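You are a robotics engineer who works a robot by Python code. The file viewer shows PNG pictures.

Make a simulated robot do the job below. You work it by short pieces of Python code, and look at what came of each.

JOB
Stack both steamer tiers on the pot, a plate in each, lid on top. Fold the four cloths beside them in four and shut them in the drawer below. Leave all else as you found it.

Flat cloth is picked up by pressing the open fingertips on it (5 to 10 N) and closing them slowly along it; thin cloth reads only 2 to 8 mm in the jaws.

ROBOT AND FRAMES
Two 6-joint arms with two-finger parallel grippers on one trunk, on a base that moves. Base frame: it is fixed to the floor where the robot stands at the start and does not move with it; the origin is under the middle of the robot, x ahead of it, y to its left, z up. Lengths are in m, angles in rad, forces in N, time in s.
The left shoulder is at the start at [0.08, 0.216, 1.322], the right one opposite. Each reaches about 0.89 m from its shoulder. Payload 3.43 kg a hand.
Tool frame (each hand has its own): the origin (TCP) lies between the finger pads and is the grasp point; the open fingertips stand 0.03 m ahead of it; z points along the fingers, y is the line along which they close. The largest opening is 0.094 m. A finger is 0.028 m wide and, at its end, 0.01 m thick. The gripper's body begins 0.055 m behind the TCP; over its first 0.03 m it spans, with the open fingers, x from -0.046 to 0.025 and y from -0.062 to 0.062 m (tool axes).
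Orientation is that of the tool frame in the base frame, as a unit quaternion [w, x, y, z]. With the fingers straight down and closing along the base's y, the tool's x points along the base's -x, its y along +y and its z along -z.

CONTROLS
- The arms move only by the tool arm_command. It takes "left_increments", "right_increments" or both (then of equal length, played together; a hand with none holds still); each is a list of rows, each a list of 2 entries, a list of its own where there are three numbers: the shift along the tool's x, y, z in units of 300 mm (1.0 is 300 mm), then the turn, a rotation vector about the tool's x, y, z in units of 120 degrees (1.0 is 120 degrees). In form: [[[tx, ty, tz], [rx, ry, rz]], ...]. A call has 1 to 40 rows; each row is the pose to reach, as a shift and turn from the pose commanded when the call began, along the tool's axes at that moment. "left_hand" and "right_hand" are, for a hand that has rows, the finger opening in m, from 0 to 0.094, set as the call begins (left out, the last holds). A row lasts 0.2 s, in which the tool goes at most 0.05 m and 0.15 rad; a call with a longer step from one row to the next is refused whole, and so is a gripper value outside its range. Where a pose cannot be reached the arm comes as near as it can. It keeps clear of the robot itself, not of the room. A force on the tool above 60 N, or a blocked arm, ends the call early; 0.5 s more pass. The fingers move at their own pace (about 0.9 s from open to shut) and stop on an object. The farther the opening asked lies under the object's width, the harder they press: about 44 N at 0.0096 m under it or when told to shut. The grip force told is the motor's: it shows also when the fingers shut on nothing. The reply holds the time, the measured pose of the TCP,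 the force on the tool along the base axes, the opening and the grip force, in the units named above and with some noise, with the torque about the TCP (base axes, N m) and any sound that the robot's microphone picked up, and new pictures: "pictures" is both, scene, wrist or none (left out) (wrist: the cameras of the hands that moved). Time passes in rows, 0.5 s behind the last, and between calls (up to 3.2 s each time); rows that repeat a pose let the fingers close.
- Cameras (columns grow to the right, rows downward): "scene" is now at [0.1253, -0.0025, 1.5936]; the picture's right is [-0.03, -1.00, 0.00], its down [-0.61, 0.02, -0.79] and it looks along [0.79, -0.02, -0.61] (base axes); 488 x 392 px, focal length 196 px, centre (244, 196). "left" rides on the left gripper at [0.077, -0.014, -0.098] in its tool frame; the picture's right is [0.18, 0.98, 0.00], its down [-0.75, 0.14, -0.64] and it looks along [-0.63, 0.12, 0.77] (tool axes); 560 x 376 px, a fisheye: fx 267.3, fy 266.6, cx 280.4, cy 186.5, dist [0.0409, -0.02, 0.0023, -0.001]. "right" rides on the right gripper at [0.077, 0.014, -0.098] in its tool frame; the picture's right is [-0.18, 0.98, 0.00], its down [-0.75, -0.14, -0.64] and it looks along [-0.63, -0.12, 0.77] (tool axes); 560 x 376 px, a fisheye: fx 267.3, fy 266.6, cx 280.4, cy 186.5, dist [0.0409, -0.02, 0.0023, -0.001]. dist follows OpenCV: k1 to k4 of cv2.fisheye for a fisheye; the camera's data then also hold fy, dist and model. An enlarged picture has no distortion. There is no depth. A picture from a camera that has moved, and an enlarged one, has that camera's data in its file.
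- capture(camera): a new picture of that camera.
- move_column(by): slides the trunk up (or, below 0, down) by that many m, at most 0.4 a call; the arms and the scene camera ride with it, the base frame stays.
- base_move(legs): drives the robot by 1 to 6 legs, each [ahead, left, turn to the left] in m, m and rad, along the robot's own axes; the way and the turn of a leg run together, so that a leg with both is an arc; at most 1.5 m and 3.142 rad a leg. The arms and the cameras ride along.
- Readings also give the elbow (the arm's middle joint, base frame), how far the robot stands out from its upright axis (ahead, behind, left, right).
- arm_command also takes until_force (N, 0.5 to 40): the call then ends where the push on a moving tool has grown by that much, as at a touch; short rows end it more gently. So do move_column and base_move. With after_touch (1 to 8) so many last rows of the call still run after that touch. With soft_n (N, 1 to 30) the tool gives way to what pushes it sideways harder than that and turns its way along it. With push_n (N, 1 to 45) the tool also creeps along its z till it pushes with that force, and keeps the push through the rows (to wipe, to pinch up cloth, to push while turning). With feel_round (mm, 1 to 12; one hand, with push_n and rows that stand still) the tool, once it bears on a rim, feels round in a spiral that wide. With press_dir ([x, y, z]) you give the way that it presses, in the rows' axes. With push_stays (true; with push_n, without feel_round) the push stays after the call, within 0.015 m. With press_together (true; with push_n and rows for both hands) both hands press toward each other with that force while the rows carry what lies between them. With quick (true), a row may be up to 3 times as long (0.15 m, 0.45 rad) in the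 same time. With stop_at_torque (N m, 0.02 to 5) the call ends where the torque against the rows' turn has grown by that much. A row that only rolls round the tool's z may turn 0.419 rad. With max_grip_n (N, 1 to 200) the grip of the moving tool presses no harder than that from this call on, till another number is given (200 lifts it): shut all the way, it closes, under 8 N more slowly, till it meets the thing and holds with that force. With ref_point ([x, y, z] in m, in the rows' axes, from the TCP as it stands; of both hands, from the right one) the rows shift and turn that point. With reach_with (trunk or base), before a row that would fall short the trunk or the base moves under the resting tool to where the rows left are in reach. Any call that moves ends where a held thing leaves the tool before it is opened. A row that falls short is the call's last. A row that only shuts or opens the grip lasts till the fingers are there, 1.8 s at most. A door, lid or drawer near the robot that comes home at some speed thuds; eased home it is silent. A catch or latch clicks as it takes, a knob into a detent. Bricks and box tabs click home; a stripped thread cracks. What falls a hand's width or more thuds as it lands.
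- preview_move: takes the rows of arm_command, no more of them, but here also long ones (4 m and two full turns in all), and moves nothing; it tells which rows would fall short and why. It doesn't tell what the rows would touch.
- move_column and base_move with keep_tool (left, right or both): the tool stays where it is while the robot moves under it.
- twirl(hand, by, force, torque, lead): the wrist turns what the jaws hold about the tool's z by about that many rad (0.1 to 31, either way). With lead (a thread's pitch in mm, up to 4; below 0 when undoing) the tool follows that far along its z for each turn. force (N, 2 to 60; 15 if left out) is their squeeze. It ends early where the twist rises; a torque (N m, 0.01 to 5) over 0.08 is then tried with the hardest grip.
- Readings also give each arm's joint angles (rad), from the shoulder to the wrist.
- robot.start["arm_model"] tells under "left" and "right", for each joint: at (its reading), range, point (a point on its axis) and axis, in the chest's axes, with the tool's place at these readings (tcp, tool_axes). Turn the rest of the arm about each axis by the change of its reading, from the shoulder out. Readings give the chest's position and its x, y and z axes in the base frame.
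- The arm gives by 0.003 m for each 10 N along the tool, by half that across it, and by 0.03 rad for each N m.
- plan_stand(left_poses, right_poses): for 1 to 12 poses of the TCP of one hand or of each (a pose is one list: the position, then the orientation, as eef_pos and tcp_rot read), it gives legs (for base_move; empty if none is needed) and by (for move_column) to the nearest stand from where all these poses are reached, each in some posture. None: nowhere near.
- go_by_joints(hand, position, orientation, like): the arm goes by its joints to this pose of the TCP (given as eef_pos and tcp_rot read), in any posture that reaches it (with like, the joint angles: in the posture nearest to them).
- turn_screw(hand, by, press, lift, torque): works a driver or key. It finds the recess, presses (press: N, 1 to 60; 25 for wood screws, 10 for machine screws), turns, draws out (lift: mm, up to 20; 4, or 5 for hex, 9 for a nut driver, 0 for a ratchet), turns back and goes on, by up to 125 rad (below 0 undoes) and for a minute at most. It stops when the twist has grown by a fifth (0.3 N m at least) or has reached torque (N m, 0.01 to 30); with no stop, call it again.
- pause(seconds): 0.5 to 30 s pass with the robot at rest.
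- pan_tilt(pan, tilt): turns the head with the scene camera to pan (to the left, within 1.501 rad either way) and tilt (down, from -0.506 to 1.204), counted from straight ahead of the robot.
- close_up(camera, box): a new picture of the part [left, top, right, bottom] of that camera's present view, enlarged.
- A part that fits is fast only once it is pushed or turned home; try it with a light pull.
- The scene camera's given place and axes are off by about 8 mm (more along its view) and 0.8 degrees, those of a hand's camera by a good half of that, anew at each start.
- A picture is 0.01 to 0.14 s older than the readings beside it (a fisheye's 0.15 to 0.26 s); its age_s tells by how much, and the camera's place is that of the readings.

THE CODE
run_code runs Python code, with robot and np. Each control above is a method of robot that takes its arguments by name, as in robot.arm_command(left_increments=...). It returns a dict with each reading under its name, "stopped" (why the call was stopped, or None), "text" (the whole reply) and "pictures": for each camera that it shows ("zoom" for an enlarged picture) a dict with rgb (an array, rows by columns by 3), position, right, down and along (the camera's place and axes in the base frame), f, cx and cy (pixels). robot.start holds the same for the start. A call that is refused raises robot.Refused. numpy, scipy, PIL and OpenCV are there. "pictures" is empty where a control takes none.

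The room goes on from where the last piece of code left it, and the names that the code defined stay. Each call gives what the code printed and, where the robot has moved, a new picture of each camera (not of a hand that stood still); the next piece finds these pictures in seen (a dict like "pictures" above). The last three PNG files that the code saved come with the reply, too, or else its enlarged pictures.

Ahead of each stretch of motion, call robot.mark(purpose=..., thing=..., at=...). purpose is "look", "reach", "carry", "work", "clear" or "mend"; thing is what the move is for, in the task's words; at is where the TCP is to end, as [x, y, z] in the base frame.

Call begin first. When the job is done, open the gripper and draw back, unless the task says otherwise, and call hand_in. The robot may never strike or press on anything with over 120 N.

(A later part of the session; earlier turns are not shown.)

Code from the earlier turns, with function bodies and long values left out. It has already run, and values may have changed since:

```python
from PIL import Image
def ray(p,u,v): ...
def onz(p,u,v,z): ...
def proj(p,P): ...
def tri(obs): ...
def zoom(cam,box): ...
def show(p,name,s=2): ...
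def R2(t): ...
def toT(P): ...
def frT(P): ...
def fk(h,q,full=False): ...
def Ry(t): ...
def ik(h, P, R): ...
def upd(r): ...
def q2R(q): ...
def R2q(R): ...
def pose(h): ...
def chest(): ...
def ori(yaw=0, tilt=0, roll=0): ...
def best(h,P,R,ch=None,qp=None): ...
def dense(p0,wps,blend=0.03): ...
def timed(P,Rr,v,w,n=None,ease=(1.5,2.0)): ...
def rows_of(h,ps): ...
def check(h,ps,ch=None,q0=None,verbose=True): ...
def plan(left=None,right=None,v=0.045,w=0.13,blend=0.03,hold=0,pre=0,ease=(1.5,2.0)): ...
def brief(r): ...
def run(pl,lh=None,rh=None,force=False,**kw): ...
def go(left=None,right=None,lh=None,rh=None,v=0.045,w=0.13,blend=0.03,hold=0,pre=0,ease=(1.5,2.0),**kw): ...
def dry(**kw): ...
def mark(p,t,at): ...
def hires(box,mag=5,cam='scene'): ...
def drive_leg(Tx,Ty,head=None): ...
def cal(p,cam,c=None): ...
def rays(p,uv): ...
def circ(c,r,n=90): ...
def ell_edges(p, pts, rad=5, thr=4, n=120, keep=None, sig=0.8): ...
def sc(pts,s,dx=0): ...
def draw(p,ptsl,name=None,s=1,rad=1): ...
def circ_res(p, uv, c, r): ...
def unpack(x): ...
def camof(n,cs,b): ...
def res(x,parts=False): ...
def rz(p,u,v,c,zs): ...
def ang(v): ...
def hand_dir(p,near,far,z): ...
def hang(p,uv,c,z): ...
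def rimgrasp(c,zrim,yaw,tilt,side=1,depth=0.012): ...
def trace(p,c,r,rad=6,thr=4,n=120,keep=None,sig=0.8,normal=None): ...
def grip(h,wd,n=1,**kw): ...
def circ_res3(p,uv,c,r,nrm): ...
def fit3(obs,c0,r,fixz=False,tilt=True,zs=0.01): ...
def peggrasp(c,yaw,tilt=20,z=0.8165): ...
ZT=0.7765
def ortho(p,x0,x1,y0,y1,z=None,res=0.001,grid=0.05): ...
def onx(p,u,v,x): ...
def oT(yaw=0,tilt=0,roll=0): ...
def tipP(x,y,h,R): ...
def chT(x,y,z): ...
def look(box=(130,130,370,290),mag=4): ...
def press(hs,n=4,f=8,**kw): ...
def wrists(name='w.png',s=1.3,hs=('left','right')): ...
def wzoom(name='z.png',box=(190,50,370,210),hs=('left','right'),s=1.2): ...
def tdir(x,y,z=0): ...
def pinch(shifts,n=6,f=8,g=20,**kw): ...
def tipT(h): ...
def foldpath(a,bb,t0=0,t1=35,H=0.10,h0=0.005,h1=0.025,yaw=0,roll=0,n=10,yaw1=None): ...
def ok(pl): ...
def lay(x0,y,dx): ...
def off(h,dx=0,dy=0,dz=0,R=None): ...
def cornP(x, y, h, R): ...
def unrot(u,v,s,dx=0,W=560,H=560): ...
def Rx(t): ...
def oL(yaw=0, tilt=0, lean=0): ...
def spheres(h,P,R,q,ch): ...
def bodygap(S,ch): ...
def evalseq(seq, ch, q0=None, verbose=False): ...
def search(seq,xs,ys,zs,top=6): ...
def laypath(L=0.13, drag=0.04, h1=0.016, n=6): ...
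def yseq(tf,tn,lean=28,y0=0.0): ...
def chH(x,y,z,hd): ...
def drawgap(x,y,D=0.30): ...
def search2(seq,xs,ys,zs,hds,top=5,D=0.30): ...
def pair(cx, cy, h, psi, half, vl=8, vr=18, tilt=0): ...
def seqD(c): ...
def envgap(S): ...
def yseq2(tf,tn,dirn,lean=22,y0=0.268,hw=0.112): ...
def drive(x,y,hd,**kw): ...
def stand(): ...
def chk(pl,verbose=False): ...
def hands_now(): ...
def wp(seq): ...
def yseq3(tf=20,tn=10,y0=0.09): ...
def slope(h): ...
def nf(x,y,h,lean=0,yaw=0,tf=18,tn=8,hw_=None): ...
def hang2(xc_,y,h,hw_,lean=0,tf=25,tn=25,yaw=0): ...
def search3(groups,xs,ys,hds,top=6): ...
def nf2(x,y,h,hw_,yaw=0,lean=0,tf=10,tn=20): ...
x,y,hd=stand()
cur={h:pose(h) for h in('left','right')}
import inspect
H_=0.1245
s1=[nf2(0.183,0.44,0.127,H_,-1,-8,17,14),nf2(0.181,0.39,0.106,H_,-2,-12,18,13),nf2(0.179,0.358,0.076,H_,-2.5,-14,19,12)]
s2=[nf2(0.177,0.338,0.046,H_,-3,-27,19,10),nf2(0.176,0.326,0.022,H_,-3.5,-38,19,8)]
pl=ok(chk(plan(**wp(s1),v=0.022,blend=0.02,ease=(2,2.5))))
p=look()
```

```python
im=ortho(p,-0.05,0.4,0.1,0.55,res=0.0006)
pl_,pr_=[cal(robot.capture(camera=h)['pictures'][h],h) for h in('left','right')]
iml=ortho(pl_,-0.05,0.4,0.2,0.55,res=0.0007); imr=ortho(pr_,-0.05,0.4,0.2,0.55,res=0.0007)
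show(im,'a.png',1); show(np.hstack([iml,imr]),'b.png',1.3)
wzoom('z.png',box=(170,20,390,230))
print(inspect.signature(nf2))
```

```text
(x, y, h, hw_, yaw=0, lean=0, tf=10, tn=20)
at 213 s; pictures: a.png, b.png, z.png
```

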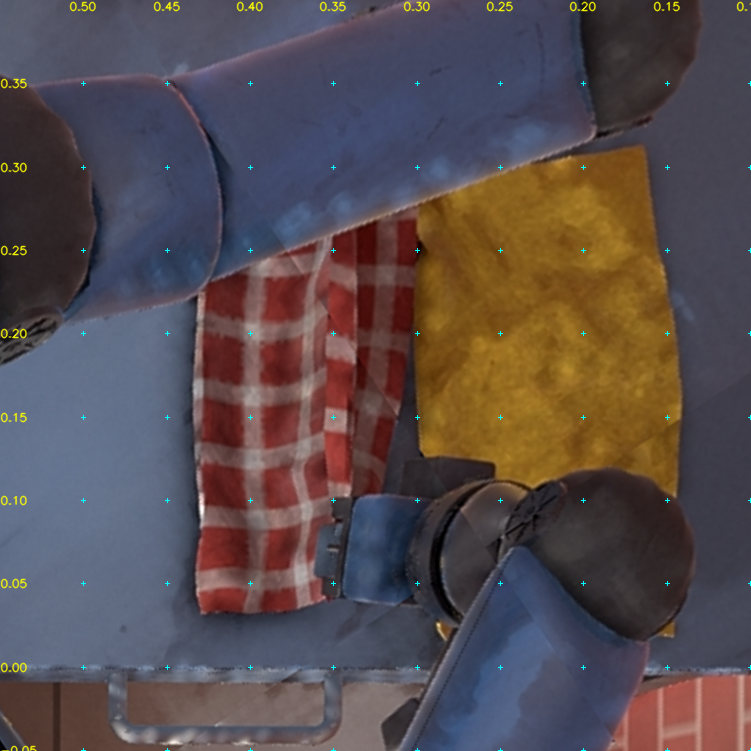

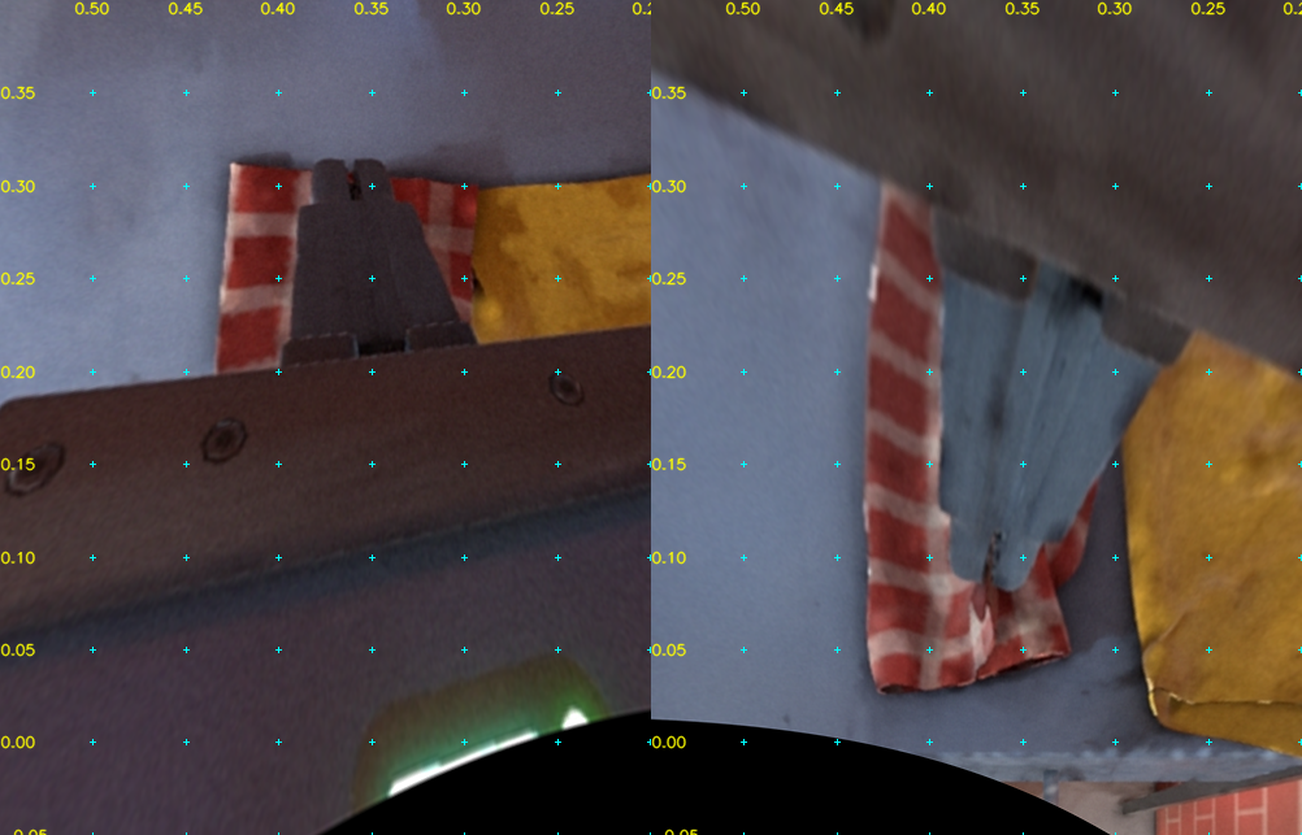

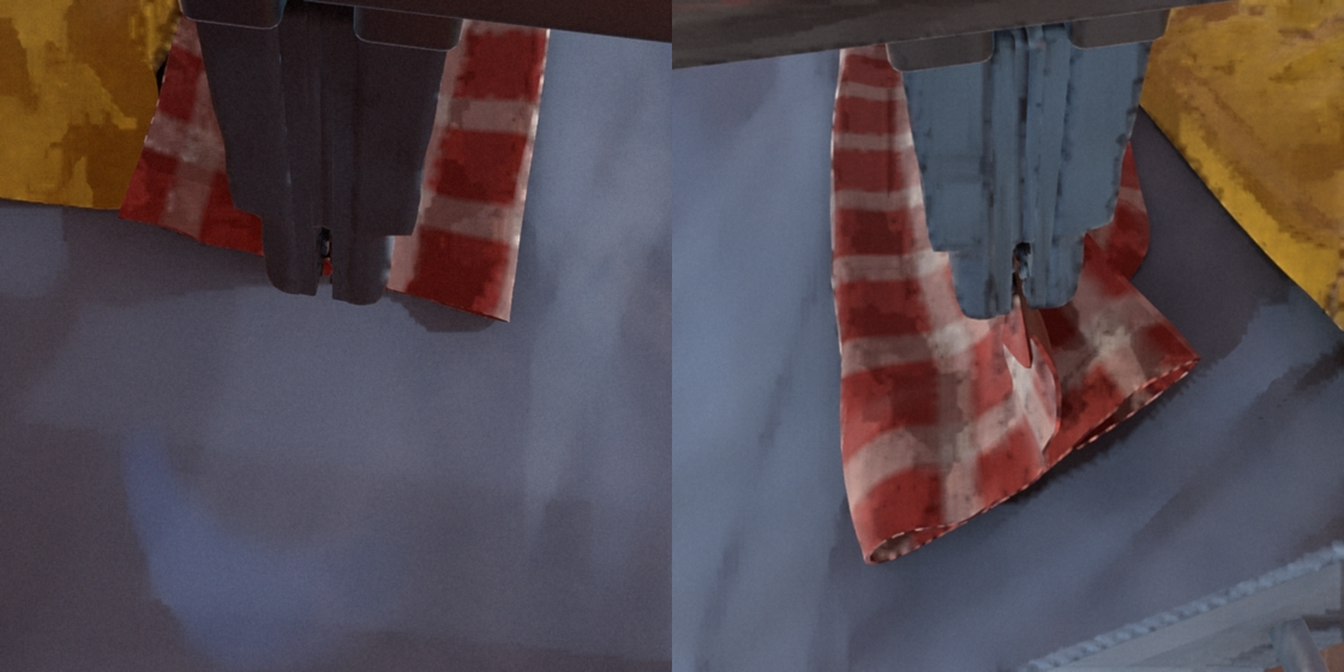

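```python
b1=[nf2(0.181,0.40,0.108,H_,-2,-12,18,13),nf2(0.183,0.445,0.132,H_,-1,-8,17,14),nf2(0.185,0.474,0.117,H_,0,-5,16,15)]
b2=[nf2(0.183,0.44,0.110,H_,-1,-8,17,14),nf2(0.181,0.39,0.072,H_,-2,-12,18,13)]
b3=[nf2(0.179,0.358,0.044,H_,-2.5,-22,19,12),nf2(0.177,0.336,0.027,H_,-3,-31,19,10),nf2(0.176,0.320,0.020,H_,-3.5,-38,19,8)]
sx,sy,sh=stand()
for z in [1.504,1.47,1.44,1.41,1.38,1.35,1.32]:
    print(z,[np.round(evalseq([d],chH(sx,sy,z,sh))[[0,3]],2).tolist() for d in b1+b2+b3])
```

```text
1.504 [[0.46, 0.04], [0.41, 0.02], [0.49, 0.01], [0.48, 0.02], [0.58, 0.04], [0.16, 0.04], [-1.0, 0.05], [-1, 9]]
1.47 [[0.35, 0.04], [0.31, 0.02], [0.39, 0.01], [0.38, 0.02], [0.47, 0.04], [0.55, 0.04], [-1.0, 0.05], [-1.0, 0.06]]
1.44 [[0.27, 0.04], [0.22, 0.02], [0.3, 0.01], [0.29, 0.02], [0.38, 0.04], [0.43, 0.04], [-1.0, 0.05], [-1.0, 0.05]]
1.41 [[0.18, 0.04], [0.14, 0.02], [0.21, 0.01], [0.2, 0.02], [0.29, 0.04], [0.32, 0.04], [0.27, 0.05], [-1.0, 0.05]]
1.38 [[0.1, 0.03], [0.05, 0.02], [0.11, 0.01], [0.11, 0.02], [0.2, 0.04], [0.23, 0.04], [0.26, 0.05], [-1.0, 0.05]]
1.35 [[0.02, 0.03], [-0.04, 0.02], [0.02, 0.01], [0.03, 0.02], [0.12, 0.03], [0.15, 0.04], [0.18, 0.05], [-1.0, 0.05]]
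1.32 [[-0.06, 0.03], [-0.13, 0.02], [-0.07, 0.01], [-0.06, 0.02], [0.04, 0.03], [0.07, 0.04], [0.1, 0.05], [0.07, 0.05]]
at 213 s; pictures: none, as the robot has not moved
```

```python
pl=ok(chk(plan(**wp(b1),v=0.025,blend=0.02,ease=(2,2.5))))
mark('mend','red cloth',b1[-1]['right'][0])
r=run(pl)
pl_,pr_=[cal(robot.capture(camera=h)['pictures'][h],h) for h in('left','right')]
iml=ortho(pl_,-0.05,0.4,0.2,0.55,res=0.0007); imr=ortho(pr_,-0.05,0.4,0.2,0.55,res=0.0007)
show(np.hstack([iml,imr]),'b.png',1.3)
zz=wzoom('z.png',box=(170,20,390,230))
```

```text
joint margin, arm gap, room gap, body gap [0.422 0.094 0.137 0.012]
left rows 8 min margin 0.422 at 4, max joint step 0.15 end q [ 0.06 -0.03  0.    1.65 -0.27 -1.52 -2.23]
right rows 8 min margin 0.555 at 4, max joint step 0.08 end q [-0.88 -0.09  0.    1.72  0.11 -1.38 -0.08]
t=215.0 stopped=None
 left P=[ 1.194  -0.192   0.9235] T=[0.3029 0.4707 0.9235] z=[ 0.285  0.053 -0.957] F=[-2.5, -0.2, 2.0] M=[-0.14, -0.01, -0.03] w=0.0020 g=43.9
 right P=[ 0.9462 -0.1564  0.9222] T=[0.0526 0.4711 0.9222] z=[ 0.271  0.054 -0.961] F=[5.0, -0.4, 0.8] M=[0.03, 0.18, 0.12] w=0.0023 g=43.8 
 chest z 1.504 ["left joints allow a turn about the tool's z of: [0.698, -5.236]", "right joints allow a turn about the tool's z of: [2.967, -2.793]"]
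at 215 s; pictures: scene, right, left, b.png, z.png
```

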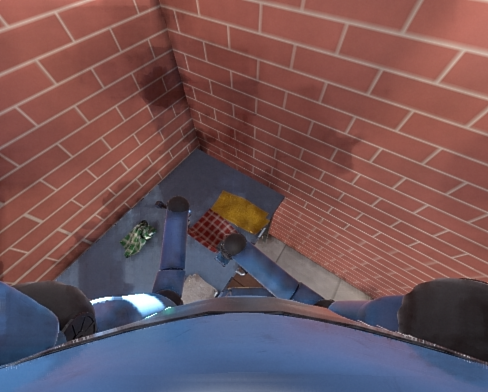

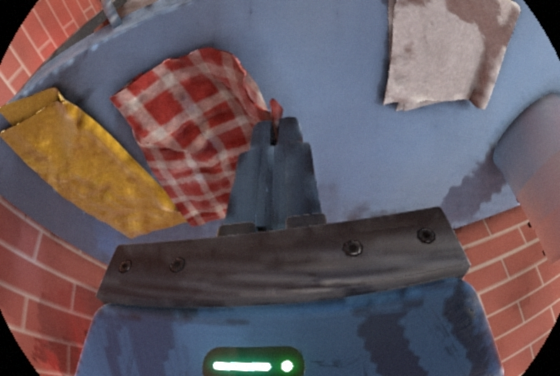

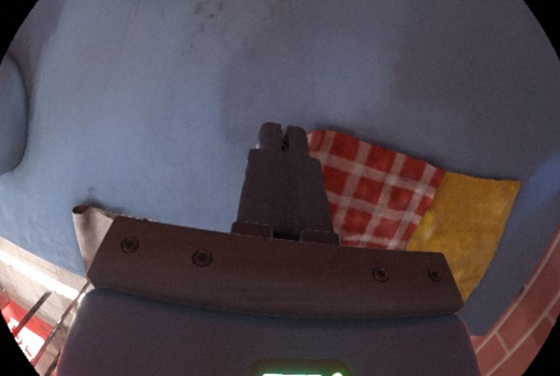

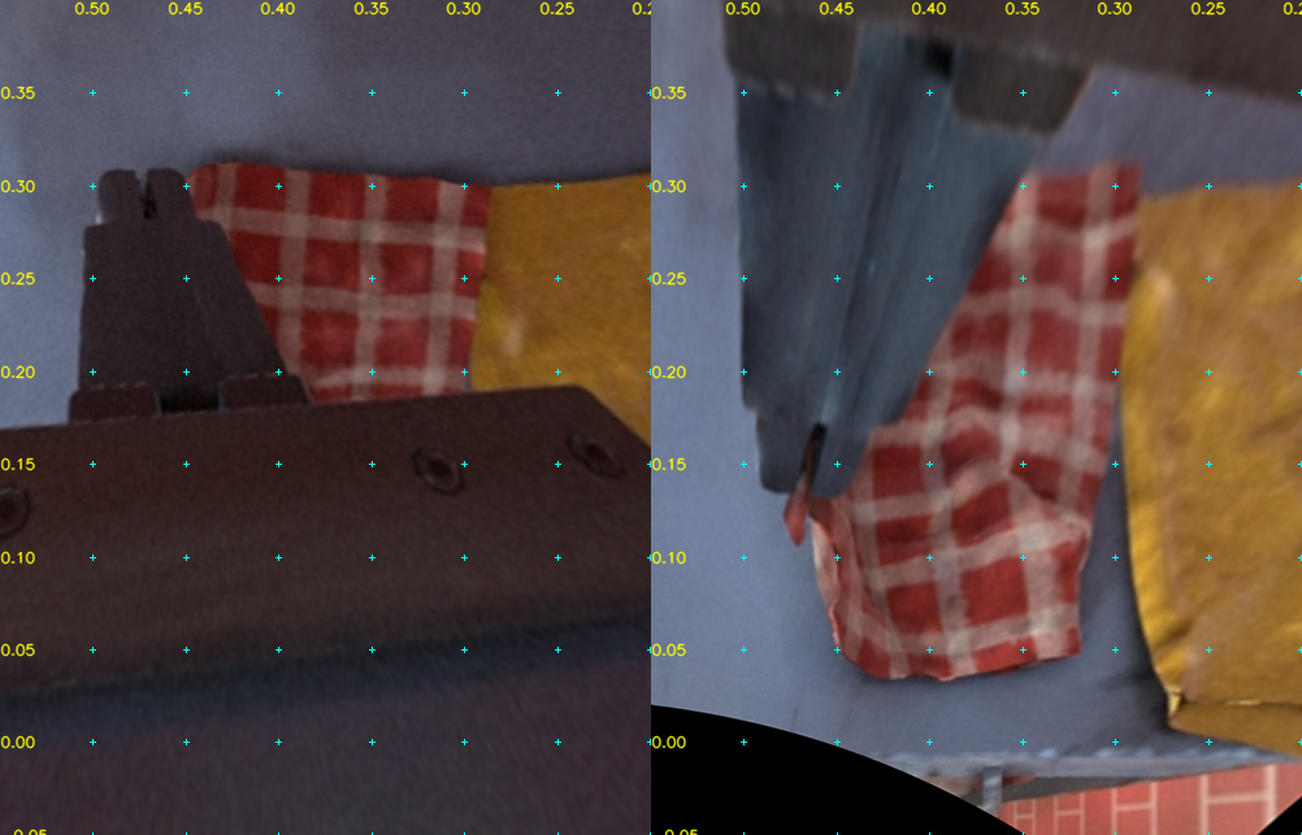

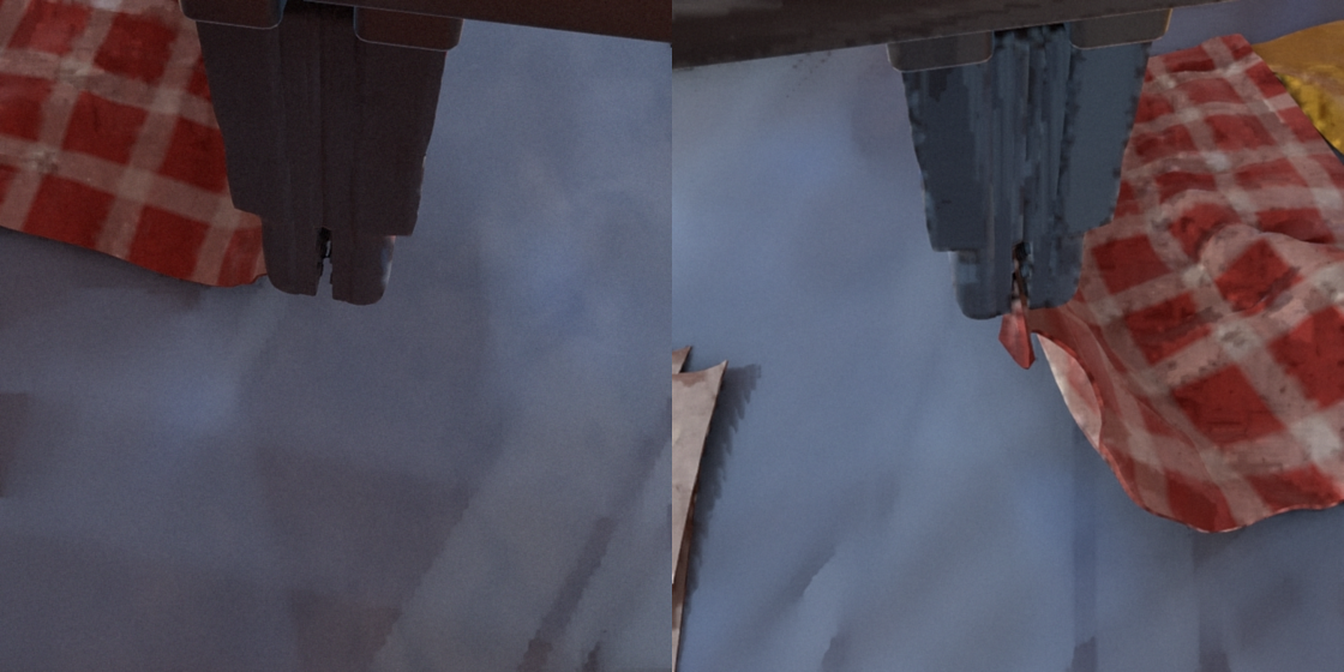

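```python
b2=[nf2(0.183,0.445,0.108,H_,-2,-8,17,14),nf2(0.181,0.395,0.072,H_,-3.5,-12,18,13)]
b3=[nf2(0.179,0.362,0.046,H_,-4.5,-22,19,12),nf2(0.177,0.338,0.028,H_,-5,-31,19,10),nf2(0.176,0.322,0.020,H_,-5.5,-37,19,8)]
for z in [1.36,1.345,1.33]:
    print(z,[np.round(evalseq([d],chH(sx,sy,z,sh))[[0,3]],2).tolist() for d in b2+b3])
pl=ok(chk(plan(**wp(b2),v=0.022,blend=0.02,ease=(2,2.5))))
mark('work','red cloth',b3[-1]['right'][0])
r=run(pl)
pl_,pr_=[cal(robot.capture(camera=h)['pictures'][h],h) for h in('left','right')]
iml=ortho(pl_,-0.05,0.4,0.2,0.55,res=0.0007); imr=ortho(pr_,-0.05,0.4,0.2,0.55,res=0.0007)
show(np.hstack([iml,imr]),'b.png',1.3)
```

```text
1.36 [[0.07, 0.02], [0.15, 0.04], [0.18, 0.04], [0.22, 0.05], [-1.0, 0.05]]
1.345 [[0.02, 0.02], [0.11, 0.04], [0.14, 0.04], [0.18, 0.05], [0.15, 0.05]]
1.33 [[-0.02, 0.02], [0.07, 0.03], [0.1, 0.04], [0.14, 0.05], [0.11, 0.05]]
joint margin, arm gap, room gap, body gap [0.481 0.097 0.131 0.014]
left rows 7 min margin 0.481 at 0, max joint step 0.11 end q [-0.12  0.24  0.    1.15 -0.38 -1.42 -2.06]
right rows 7 min margin 0.631 at 1, max joint step 0.06 end q [-0.6  -0.01  0.    1.48  0.27 -1.32 -0.33]
t=217.1 stopped=None
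 left P=[ 1.1751 -0.2788  0.8766] T=[0.2964 0.3821 0.8766] z=[ 0.344  0.13  -0.93 ] F=[-2.5, 0.9, 0.3] M=[-0.26, 0.03, -0.04] w=0.0020 g=43.8
 right P=[ 0.9328 -0.2301  0.8775] T=[0.0497 0.3963 0.8775] z=[ 0.256  0.153 -0.955] F=[3.3, -0.1, -1.5] M=[0.0, 0.27, 0.14] w=0.0023 g=43.7 
 chest z 1.504 ["left joints allow a turn about the tool's z of: [0.873, -5.061]", "right joints allow a turn about the tool's z of: [3.316, -2.618]"]
at 217 s; pictures: scene, right, left, b.png
```

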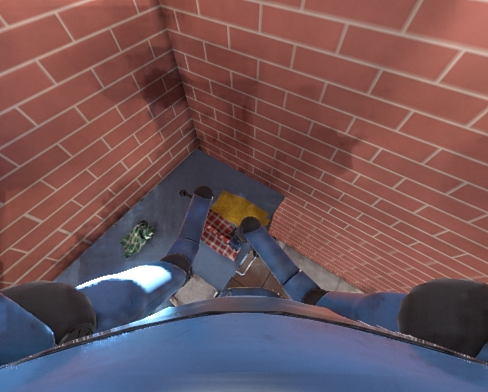

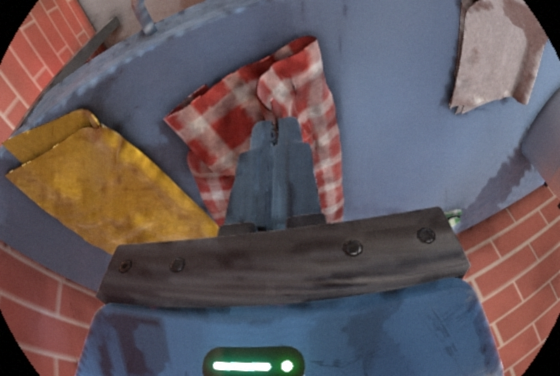

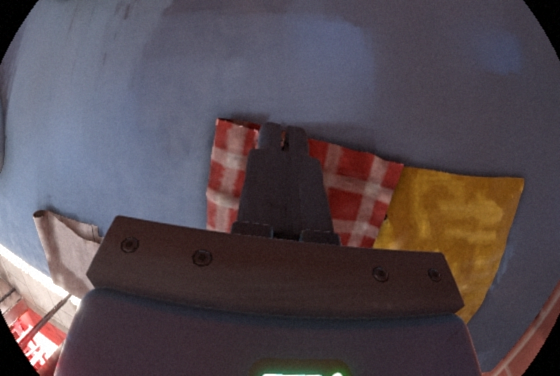

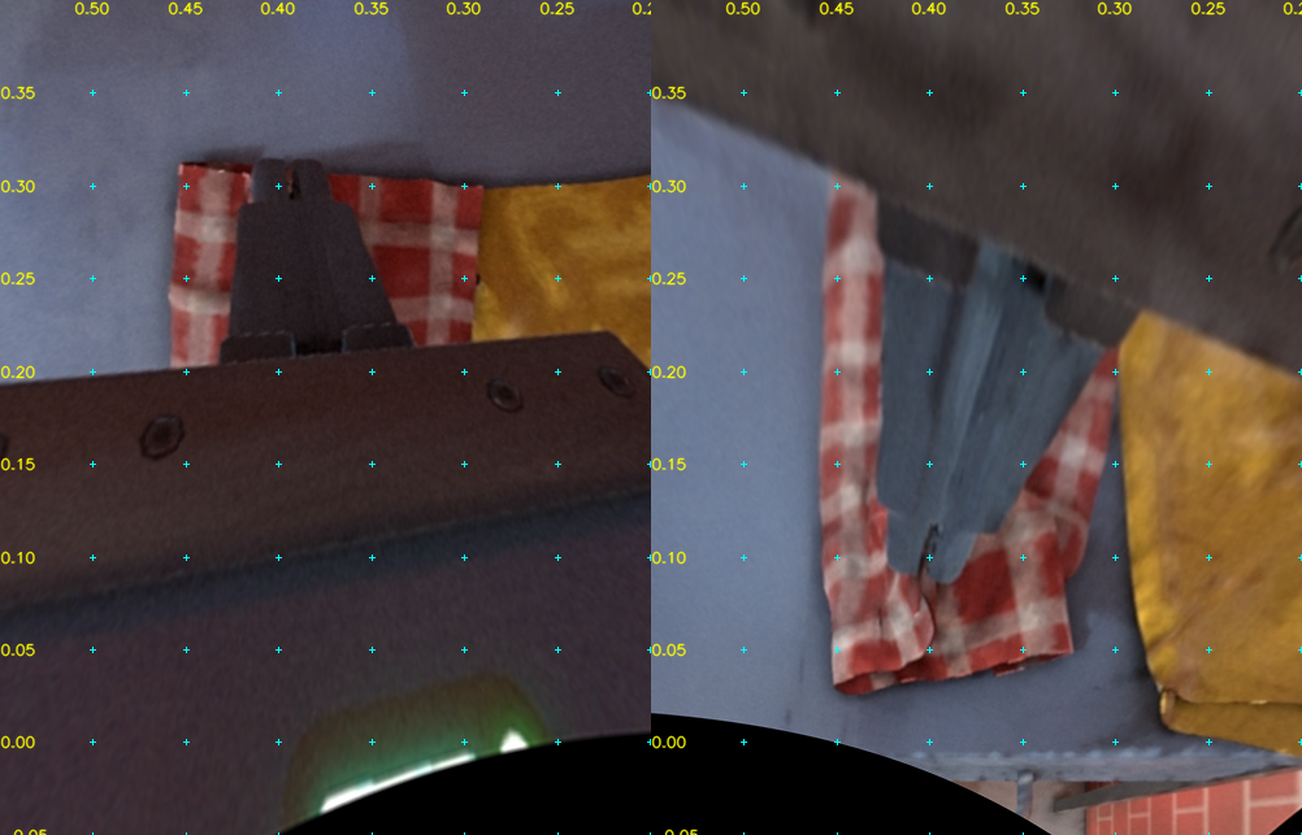

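```python
b3=[nf2(0.179,0.358,0.048,H_,-4.5,-22,19,12),nf2(0.177,0.334,0.030,H_,-5,-31,19,10),nf2(0.176,0.318,0.020,H_,-5.5,-37,19,8)]
print([np.round(evalseq([d],chH(sx,sy,1.335,sh))[[0,3]],2).tolist() for d in b3])
r=upd(robot.move_column(by=1.335-1.504,keep_tool='both')); brief(r)
pl=ok(chk(plan(**wp(b3),v=0.018,blend=0.02,ease=(2,2.5),hold=1)))
r=run(pl)
pl_,pr_=[cal(robot.capture(camera=h)['pictures'][h],h) for h in('left','right')]
iml=ortho(pl_,-0.05,0.4,0.2,0.55,res=0.0007); imr=ortho(pr_,-0.05,0.4,0.2,0.55,res=0.0007)
show(np.hstack([iml,imr]),'b.png',1.3)
zz=wzoom('z.png',box=(170,20,390,230))
p=look(); show(ortho(p,-0.05,0.4,0.1,0.55,res=0.0006),'a.png',1)
```

```text
[[0.11, 0.04], [0.15, 0.05], [0.12, 0.05]]
t=220.3 stopped=None
 left P=[ 1.1756 -0.2787  0.8772] T=[0.2969 0.3823 0.8772] z=[ 0.345  0.13  -0.929] F=[-1.4, 1.5, 0.0] M=[-0.4, 0.12, 0.08] w=0.0020 g=44.0
 right P=[ 0.9335 -0.2295  0.8783] T=[0.0503 0.397  0.8783] z=[ 0.255  0.151 -0.955] F=[3.8, -0.5, -2.3] M=[0.05, 0.14, 0.08] w=0.0023 g=44.0 
 chest z 1.3371 
joint margin, arm gap, room gap, body gap [0.097 0.072 0.047 0.034]
left rows 10 min margin 0.097 at 0, max joint step 0.23 end q [-0.29  0.79  0.    0.46 -0.56 -1.71 -2.02]
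right rows 10 min margin 0.126 at 8, max joint step 0.10 end q [-0.25  0.23  0.    1.43  0.64 -1.88 -0.45]
t=222.9 stopped=None
 left P=[ 1.1543 -0.3682  0.8186] T=[0.2884 0.2907 0.8186] z=[ 0.448  0.472 -0.76 ] F=[-2.8, 1.1, 0.2] M=[-0.34, -0.02, -0.28] w=0.0020 g=44.2
 right P=[ 0.9166 -0.3126  0.8192] T=[0.0452 0.3123 0.8192] z=[ 0.279  0.543 -0.792] F=[1.4, -0.3, -1.6] M=[-0.17, -0.1, 0.23] w=0.0023 g=43.9 
 chest z 1.3351 ["left joints allow a turn about the tool's z of: [0.873, -4.887]", "right joints allow a turn about the tool's z of: [3.316, -2.443]"]
at 223 s; pictures: scene, right, left, b.png, z.png, a.png
```

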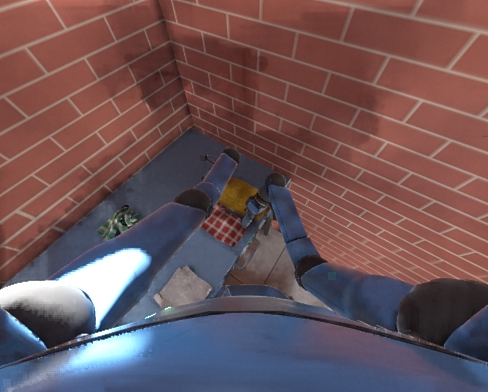

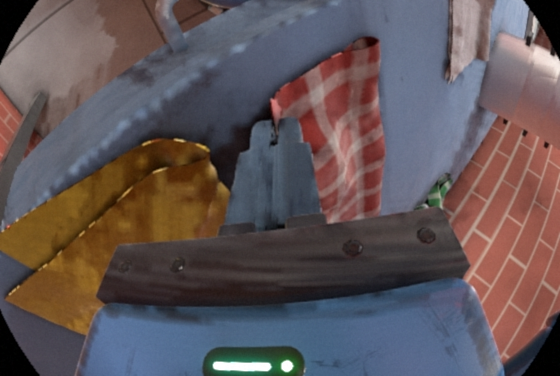

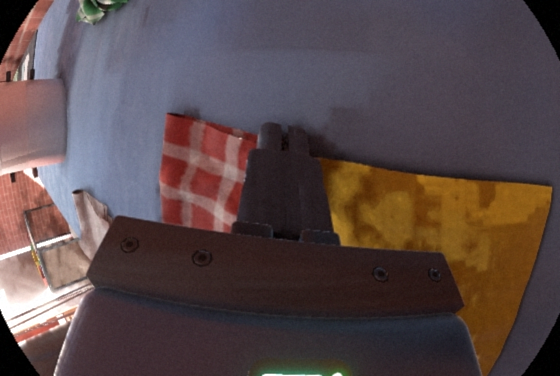

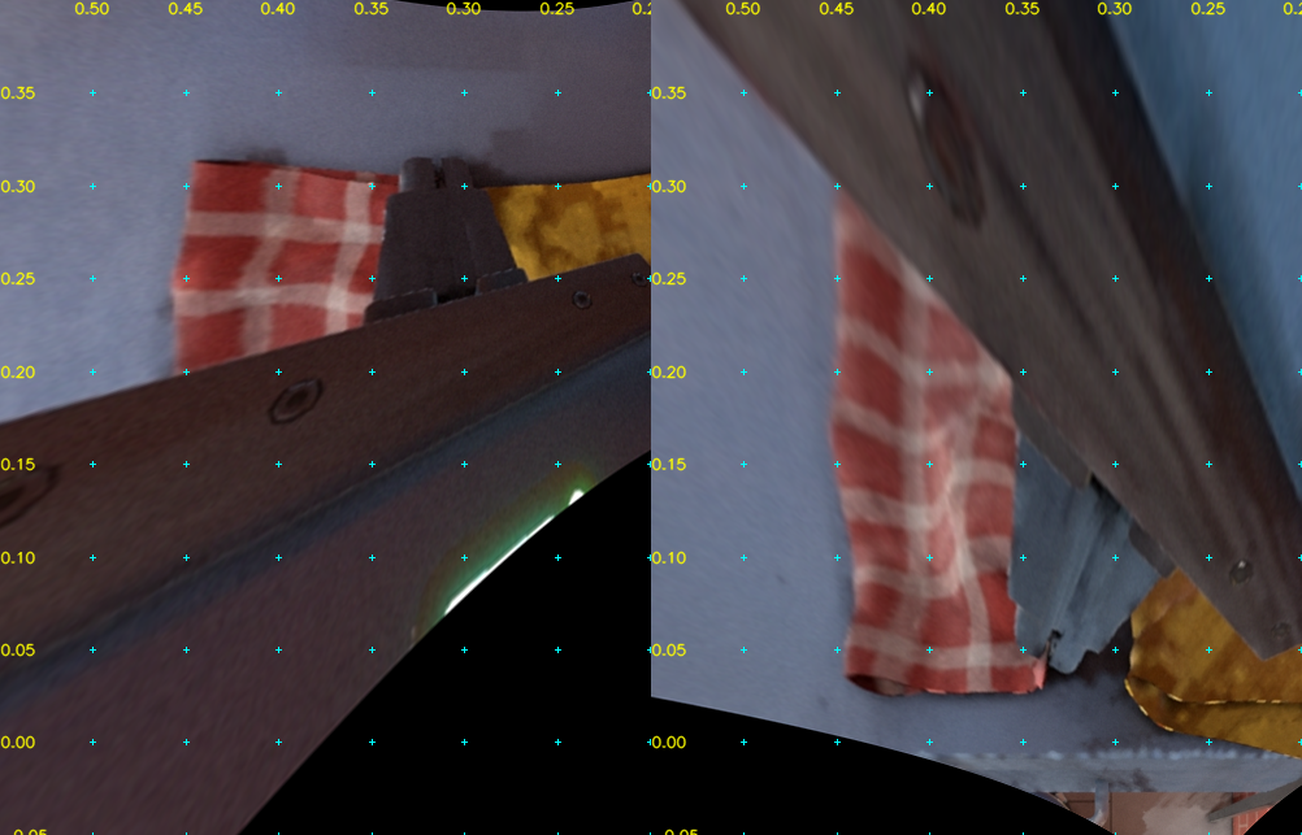

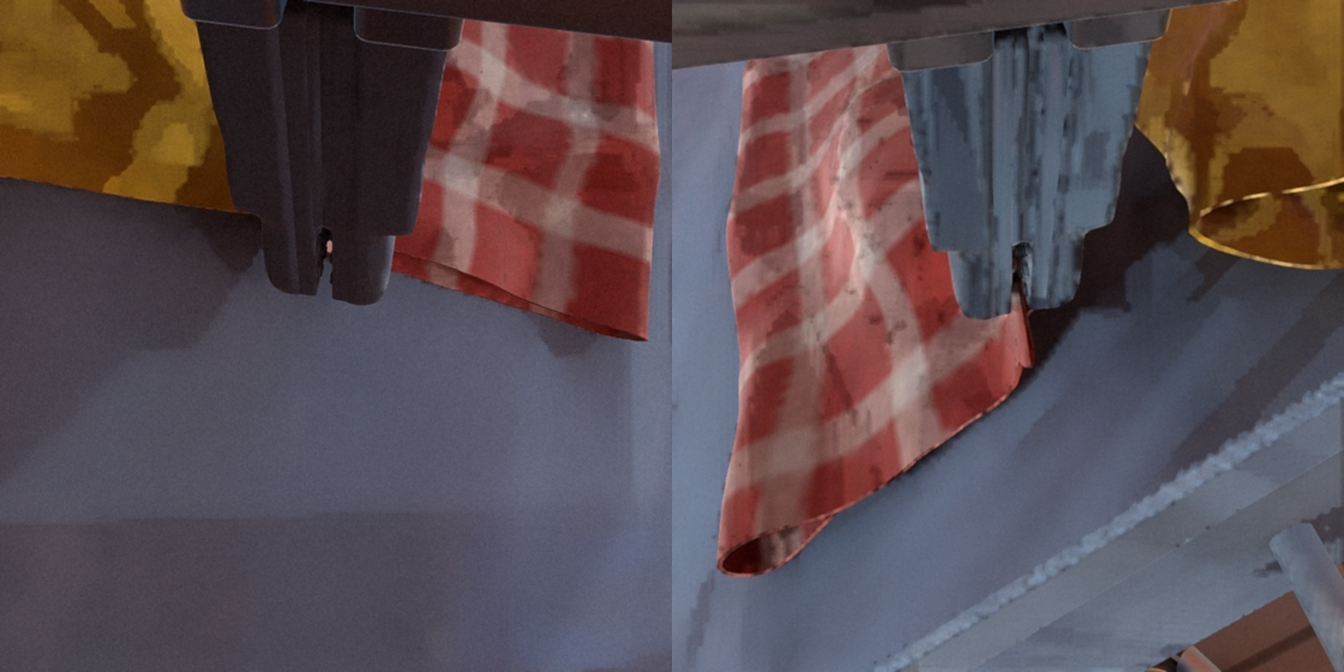

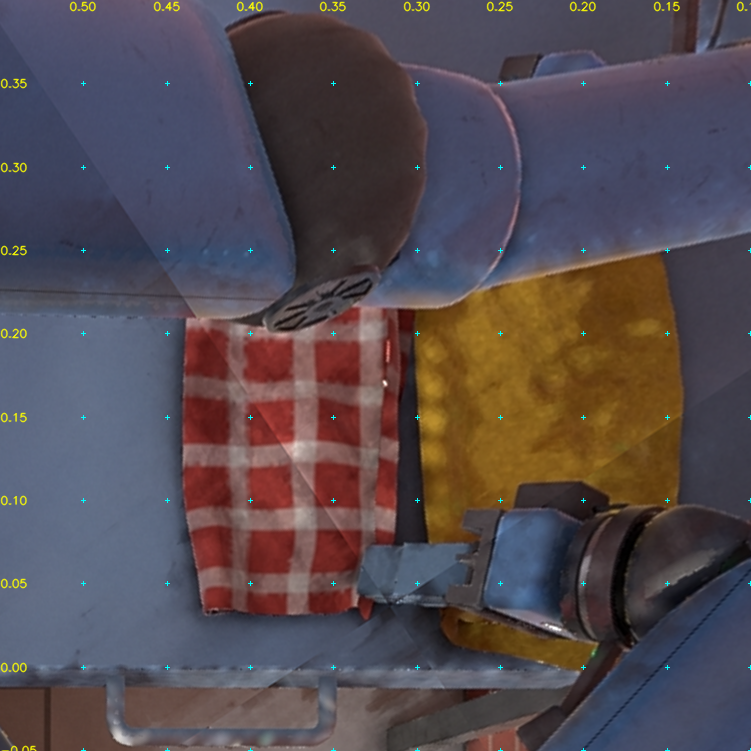

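```python
pg=look(box=(85,190,155,255),mag=6)
show(pg,'a.png',2.2)
show(ortho(pg,0.38,0.64,0.48,0.8,z=ZT+0.01,res=0.00035,grid=0.025),'b.png',1)
print(toT(pg['position']))
```

```text
[-0.1295  0.5828  1.5678]
at 223 s; pictures: a.png, b.png
```

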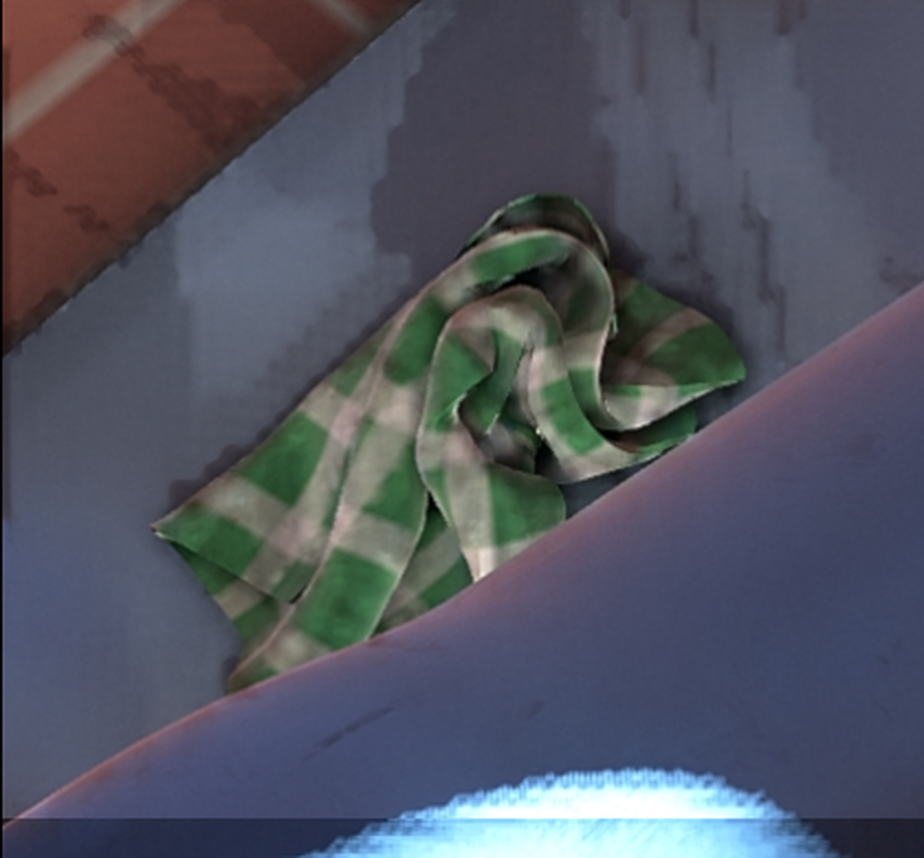

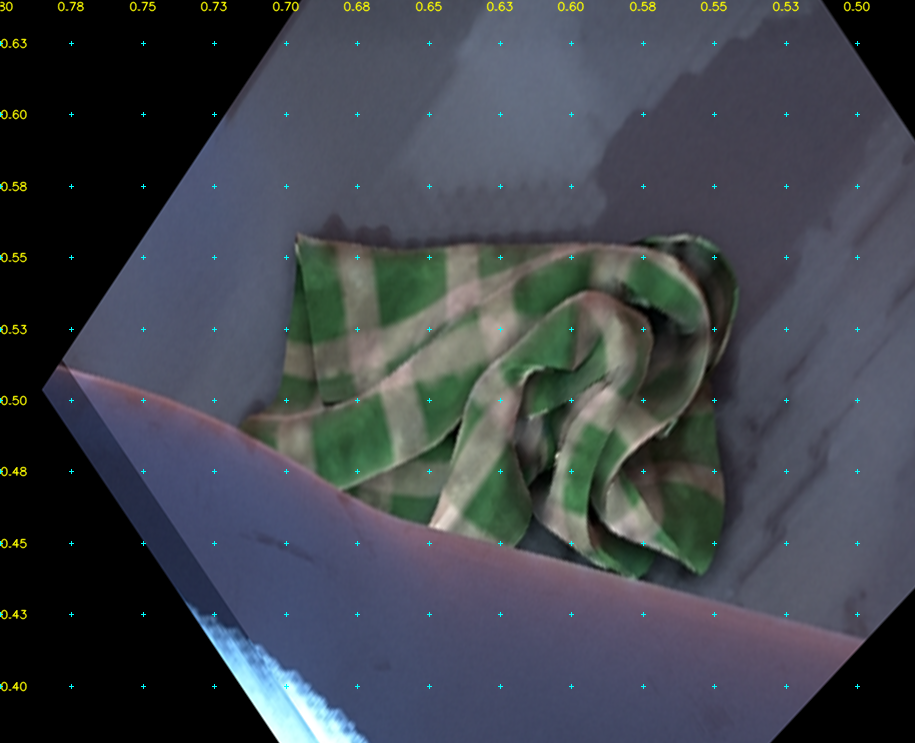

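```python
c1=[nf2(0.174,0.303,0.036,H_,-5.5,-33,19,8),nf2(0.176,0.305,0.07,H_,-5,-25,21,10),nf2(0.18,0.32,0.10,H_,-4,-22,24,14)]
print([np.round(evalseq([d],chest())[[0,3]],2).tolist() for d in c1])
pl=ok(chk(plan(**wp(c1),v=0.02,blend=0.015,ease=(2,2.0),pre=3)))
mark('clear','red cloth',c1[-1]['right'][0])
r=run(pl,lh=0.02,rh=0.02)
pl_,pr_=[cal(robot.capture(camera=h)['pictures'][h],h) for h in('left','right')]
iml=ortho(pl_,-0.05,0.4,0.2,0.55,res=0.0007); imr=ortho(pr_,-0.05,0.4,0.2,0.55,res=0.0007)
show(np.hstack([iml,imr]),'b.png',1.3)
p=look(); show(ortho(p,-0.05,0.4,0.1,0.55,res=0.0006),'a.png',1)
```

```text
[[0.08, 0.05], [0.05, 0.05], [0.04, 0.04]]
joint margin, arm gap, room gap, body gap [0.036 0.068 0.047 0.045]
left rows 10 min margin 0.061 at 9, max joint step 0.23 end q [-0.26  0.48  0.    1.35 -0.58 -1.95 -2.23]
right rows 10 min margin 0.036 at 9, max joint step 0.10 end q [-0.33  0.16  0.    1.87  0.49 -1.97 -0.31]
t=225.8 stopped=None
 left P=[ 1.1588 -0.3583  0.901 ] T=[0.2914 0.3011 0.901 ] z=[ 0.47   0.257 -0.844] F=[0.6, 1.2, 0.2] M=[-0.24, 0.04, -0.11] w=0.0199 g=0.1
 right P=[ 0.9201 -0.308   0.9034] T=[0.048  0.3174 0.9034] z=[ 0.313  0.307 -0.899] F=[1.8, -0.7, -0.9] M=[-0.09, 0.19, 0.05] w=0.0203 g=0.1 
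 chest z 1.3351 ["left joints allow a turn about the tool's z of: [0.698, -5.236]", "right joints allow a turn about the tool's z of: [3.316, -2.618]"]
at 226 s; pictures: scene, right, left, b.png, a.png
```

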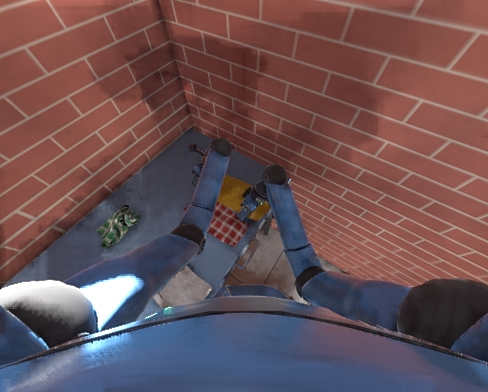

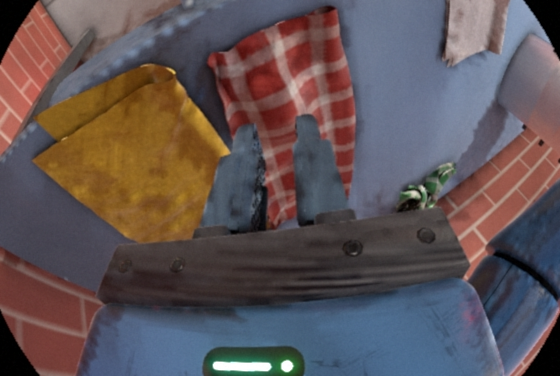

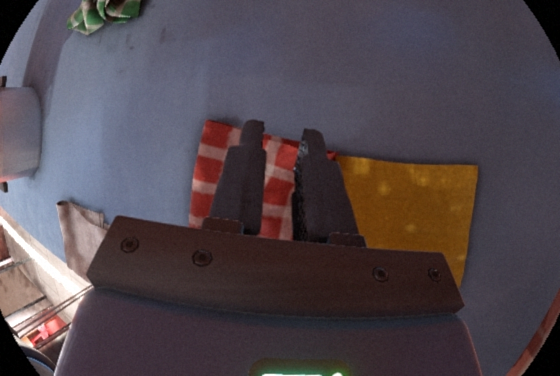

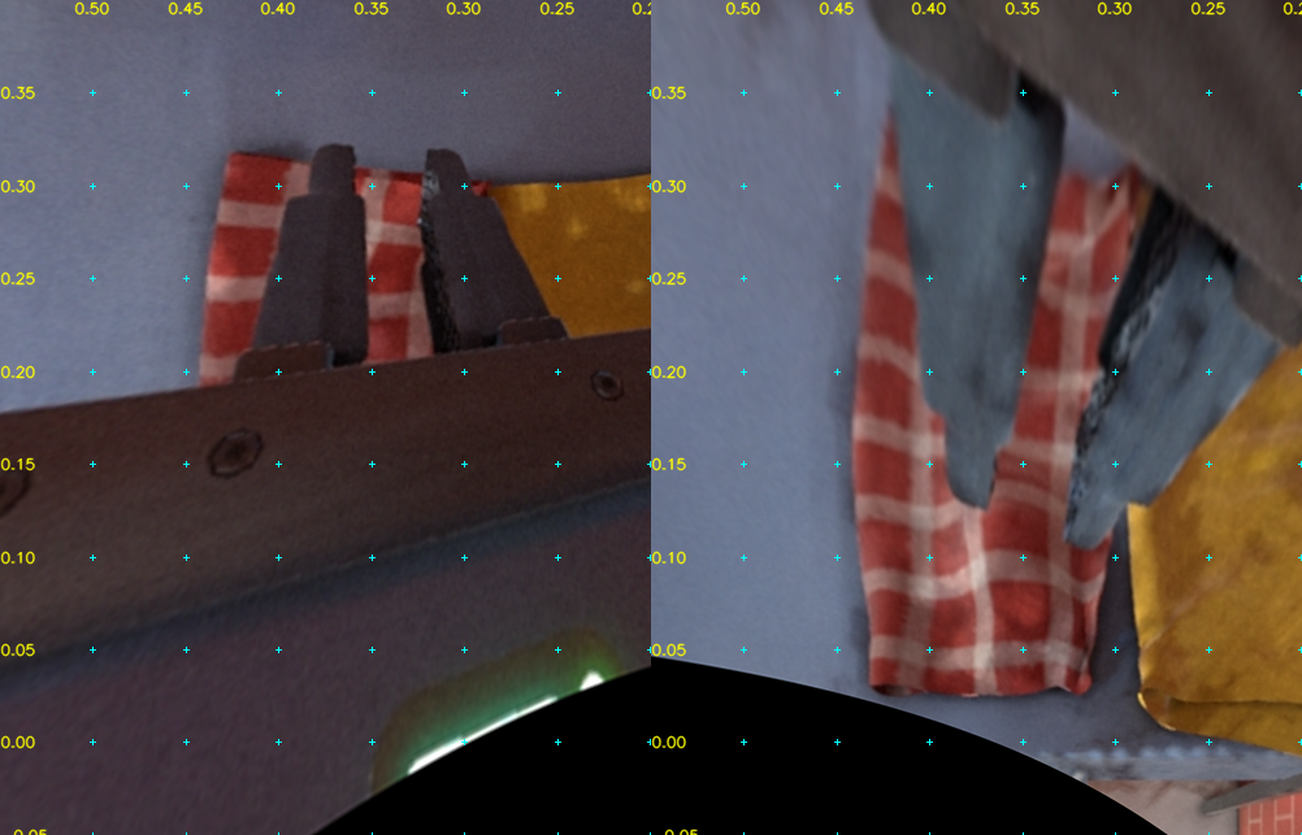

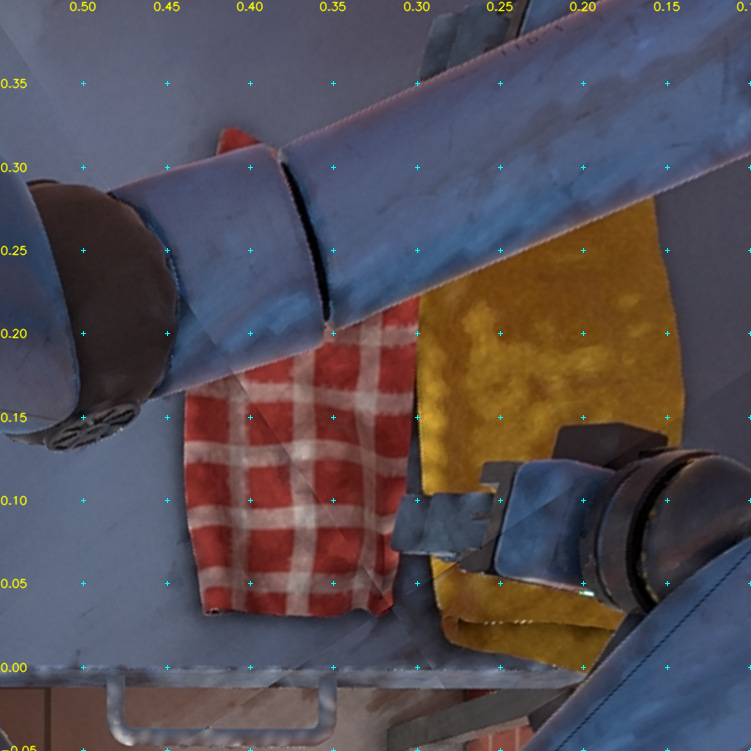

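```python
pg=cal(zoom('scene',(85,192,155,255)),'scene'); pg1=pg
print(pg['rgb'].shape)
show(pg,'a.png',2.4)
show(ortho(pg,0.38,0.62,0.5,0.78,z=ZT+0.01,res=0.0003,grid=0.025),'b.png',1)
pgl=cal(zoom('left',(55,0,155,60)),'left'); pgr=cal(zoom('right',(385,150,470,225)),'right')
a=Image.fromarray(pgl['rgb']); b=Image.fromarray(pgr['rgb']); print(a.size,b.size)
im=Image.new('RGB',(a.size[0]+b.size[0],max(a.size[1],b.size[1]))); im.paste(a,(0,0)); im.paste(b,(a.size[0],0)); show(np.array(im),'c.png',1.3)
```

```text
(392, 488, 3)
(560, 560) (560, 560)
at 226 s; pictures: a.png, b.png, c.png
```

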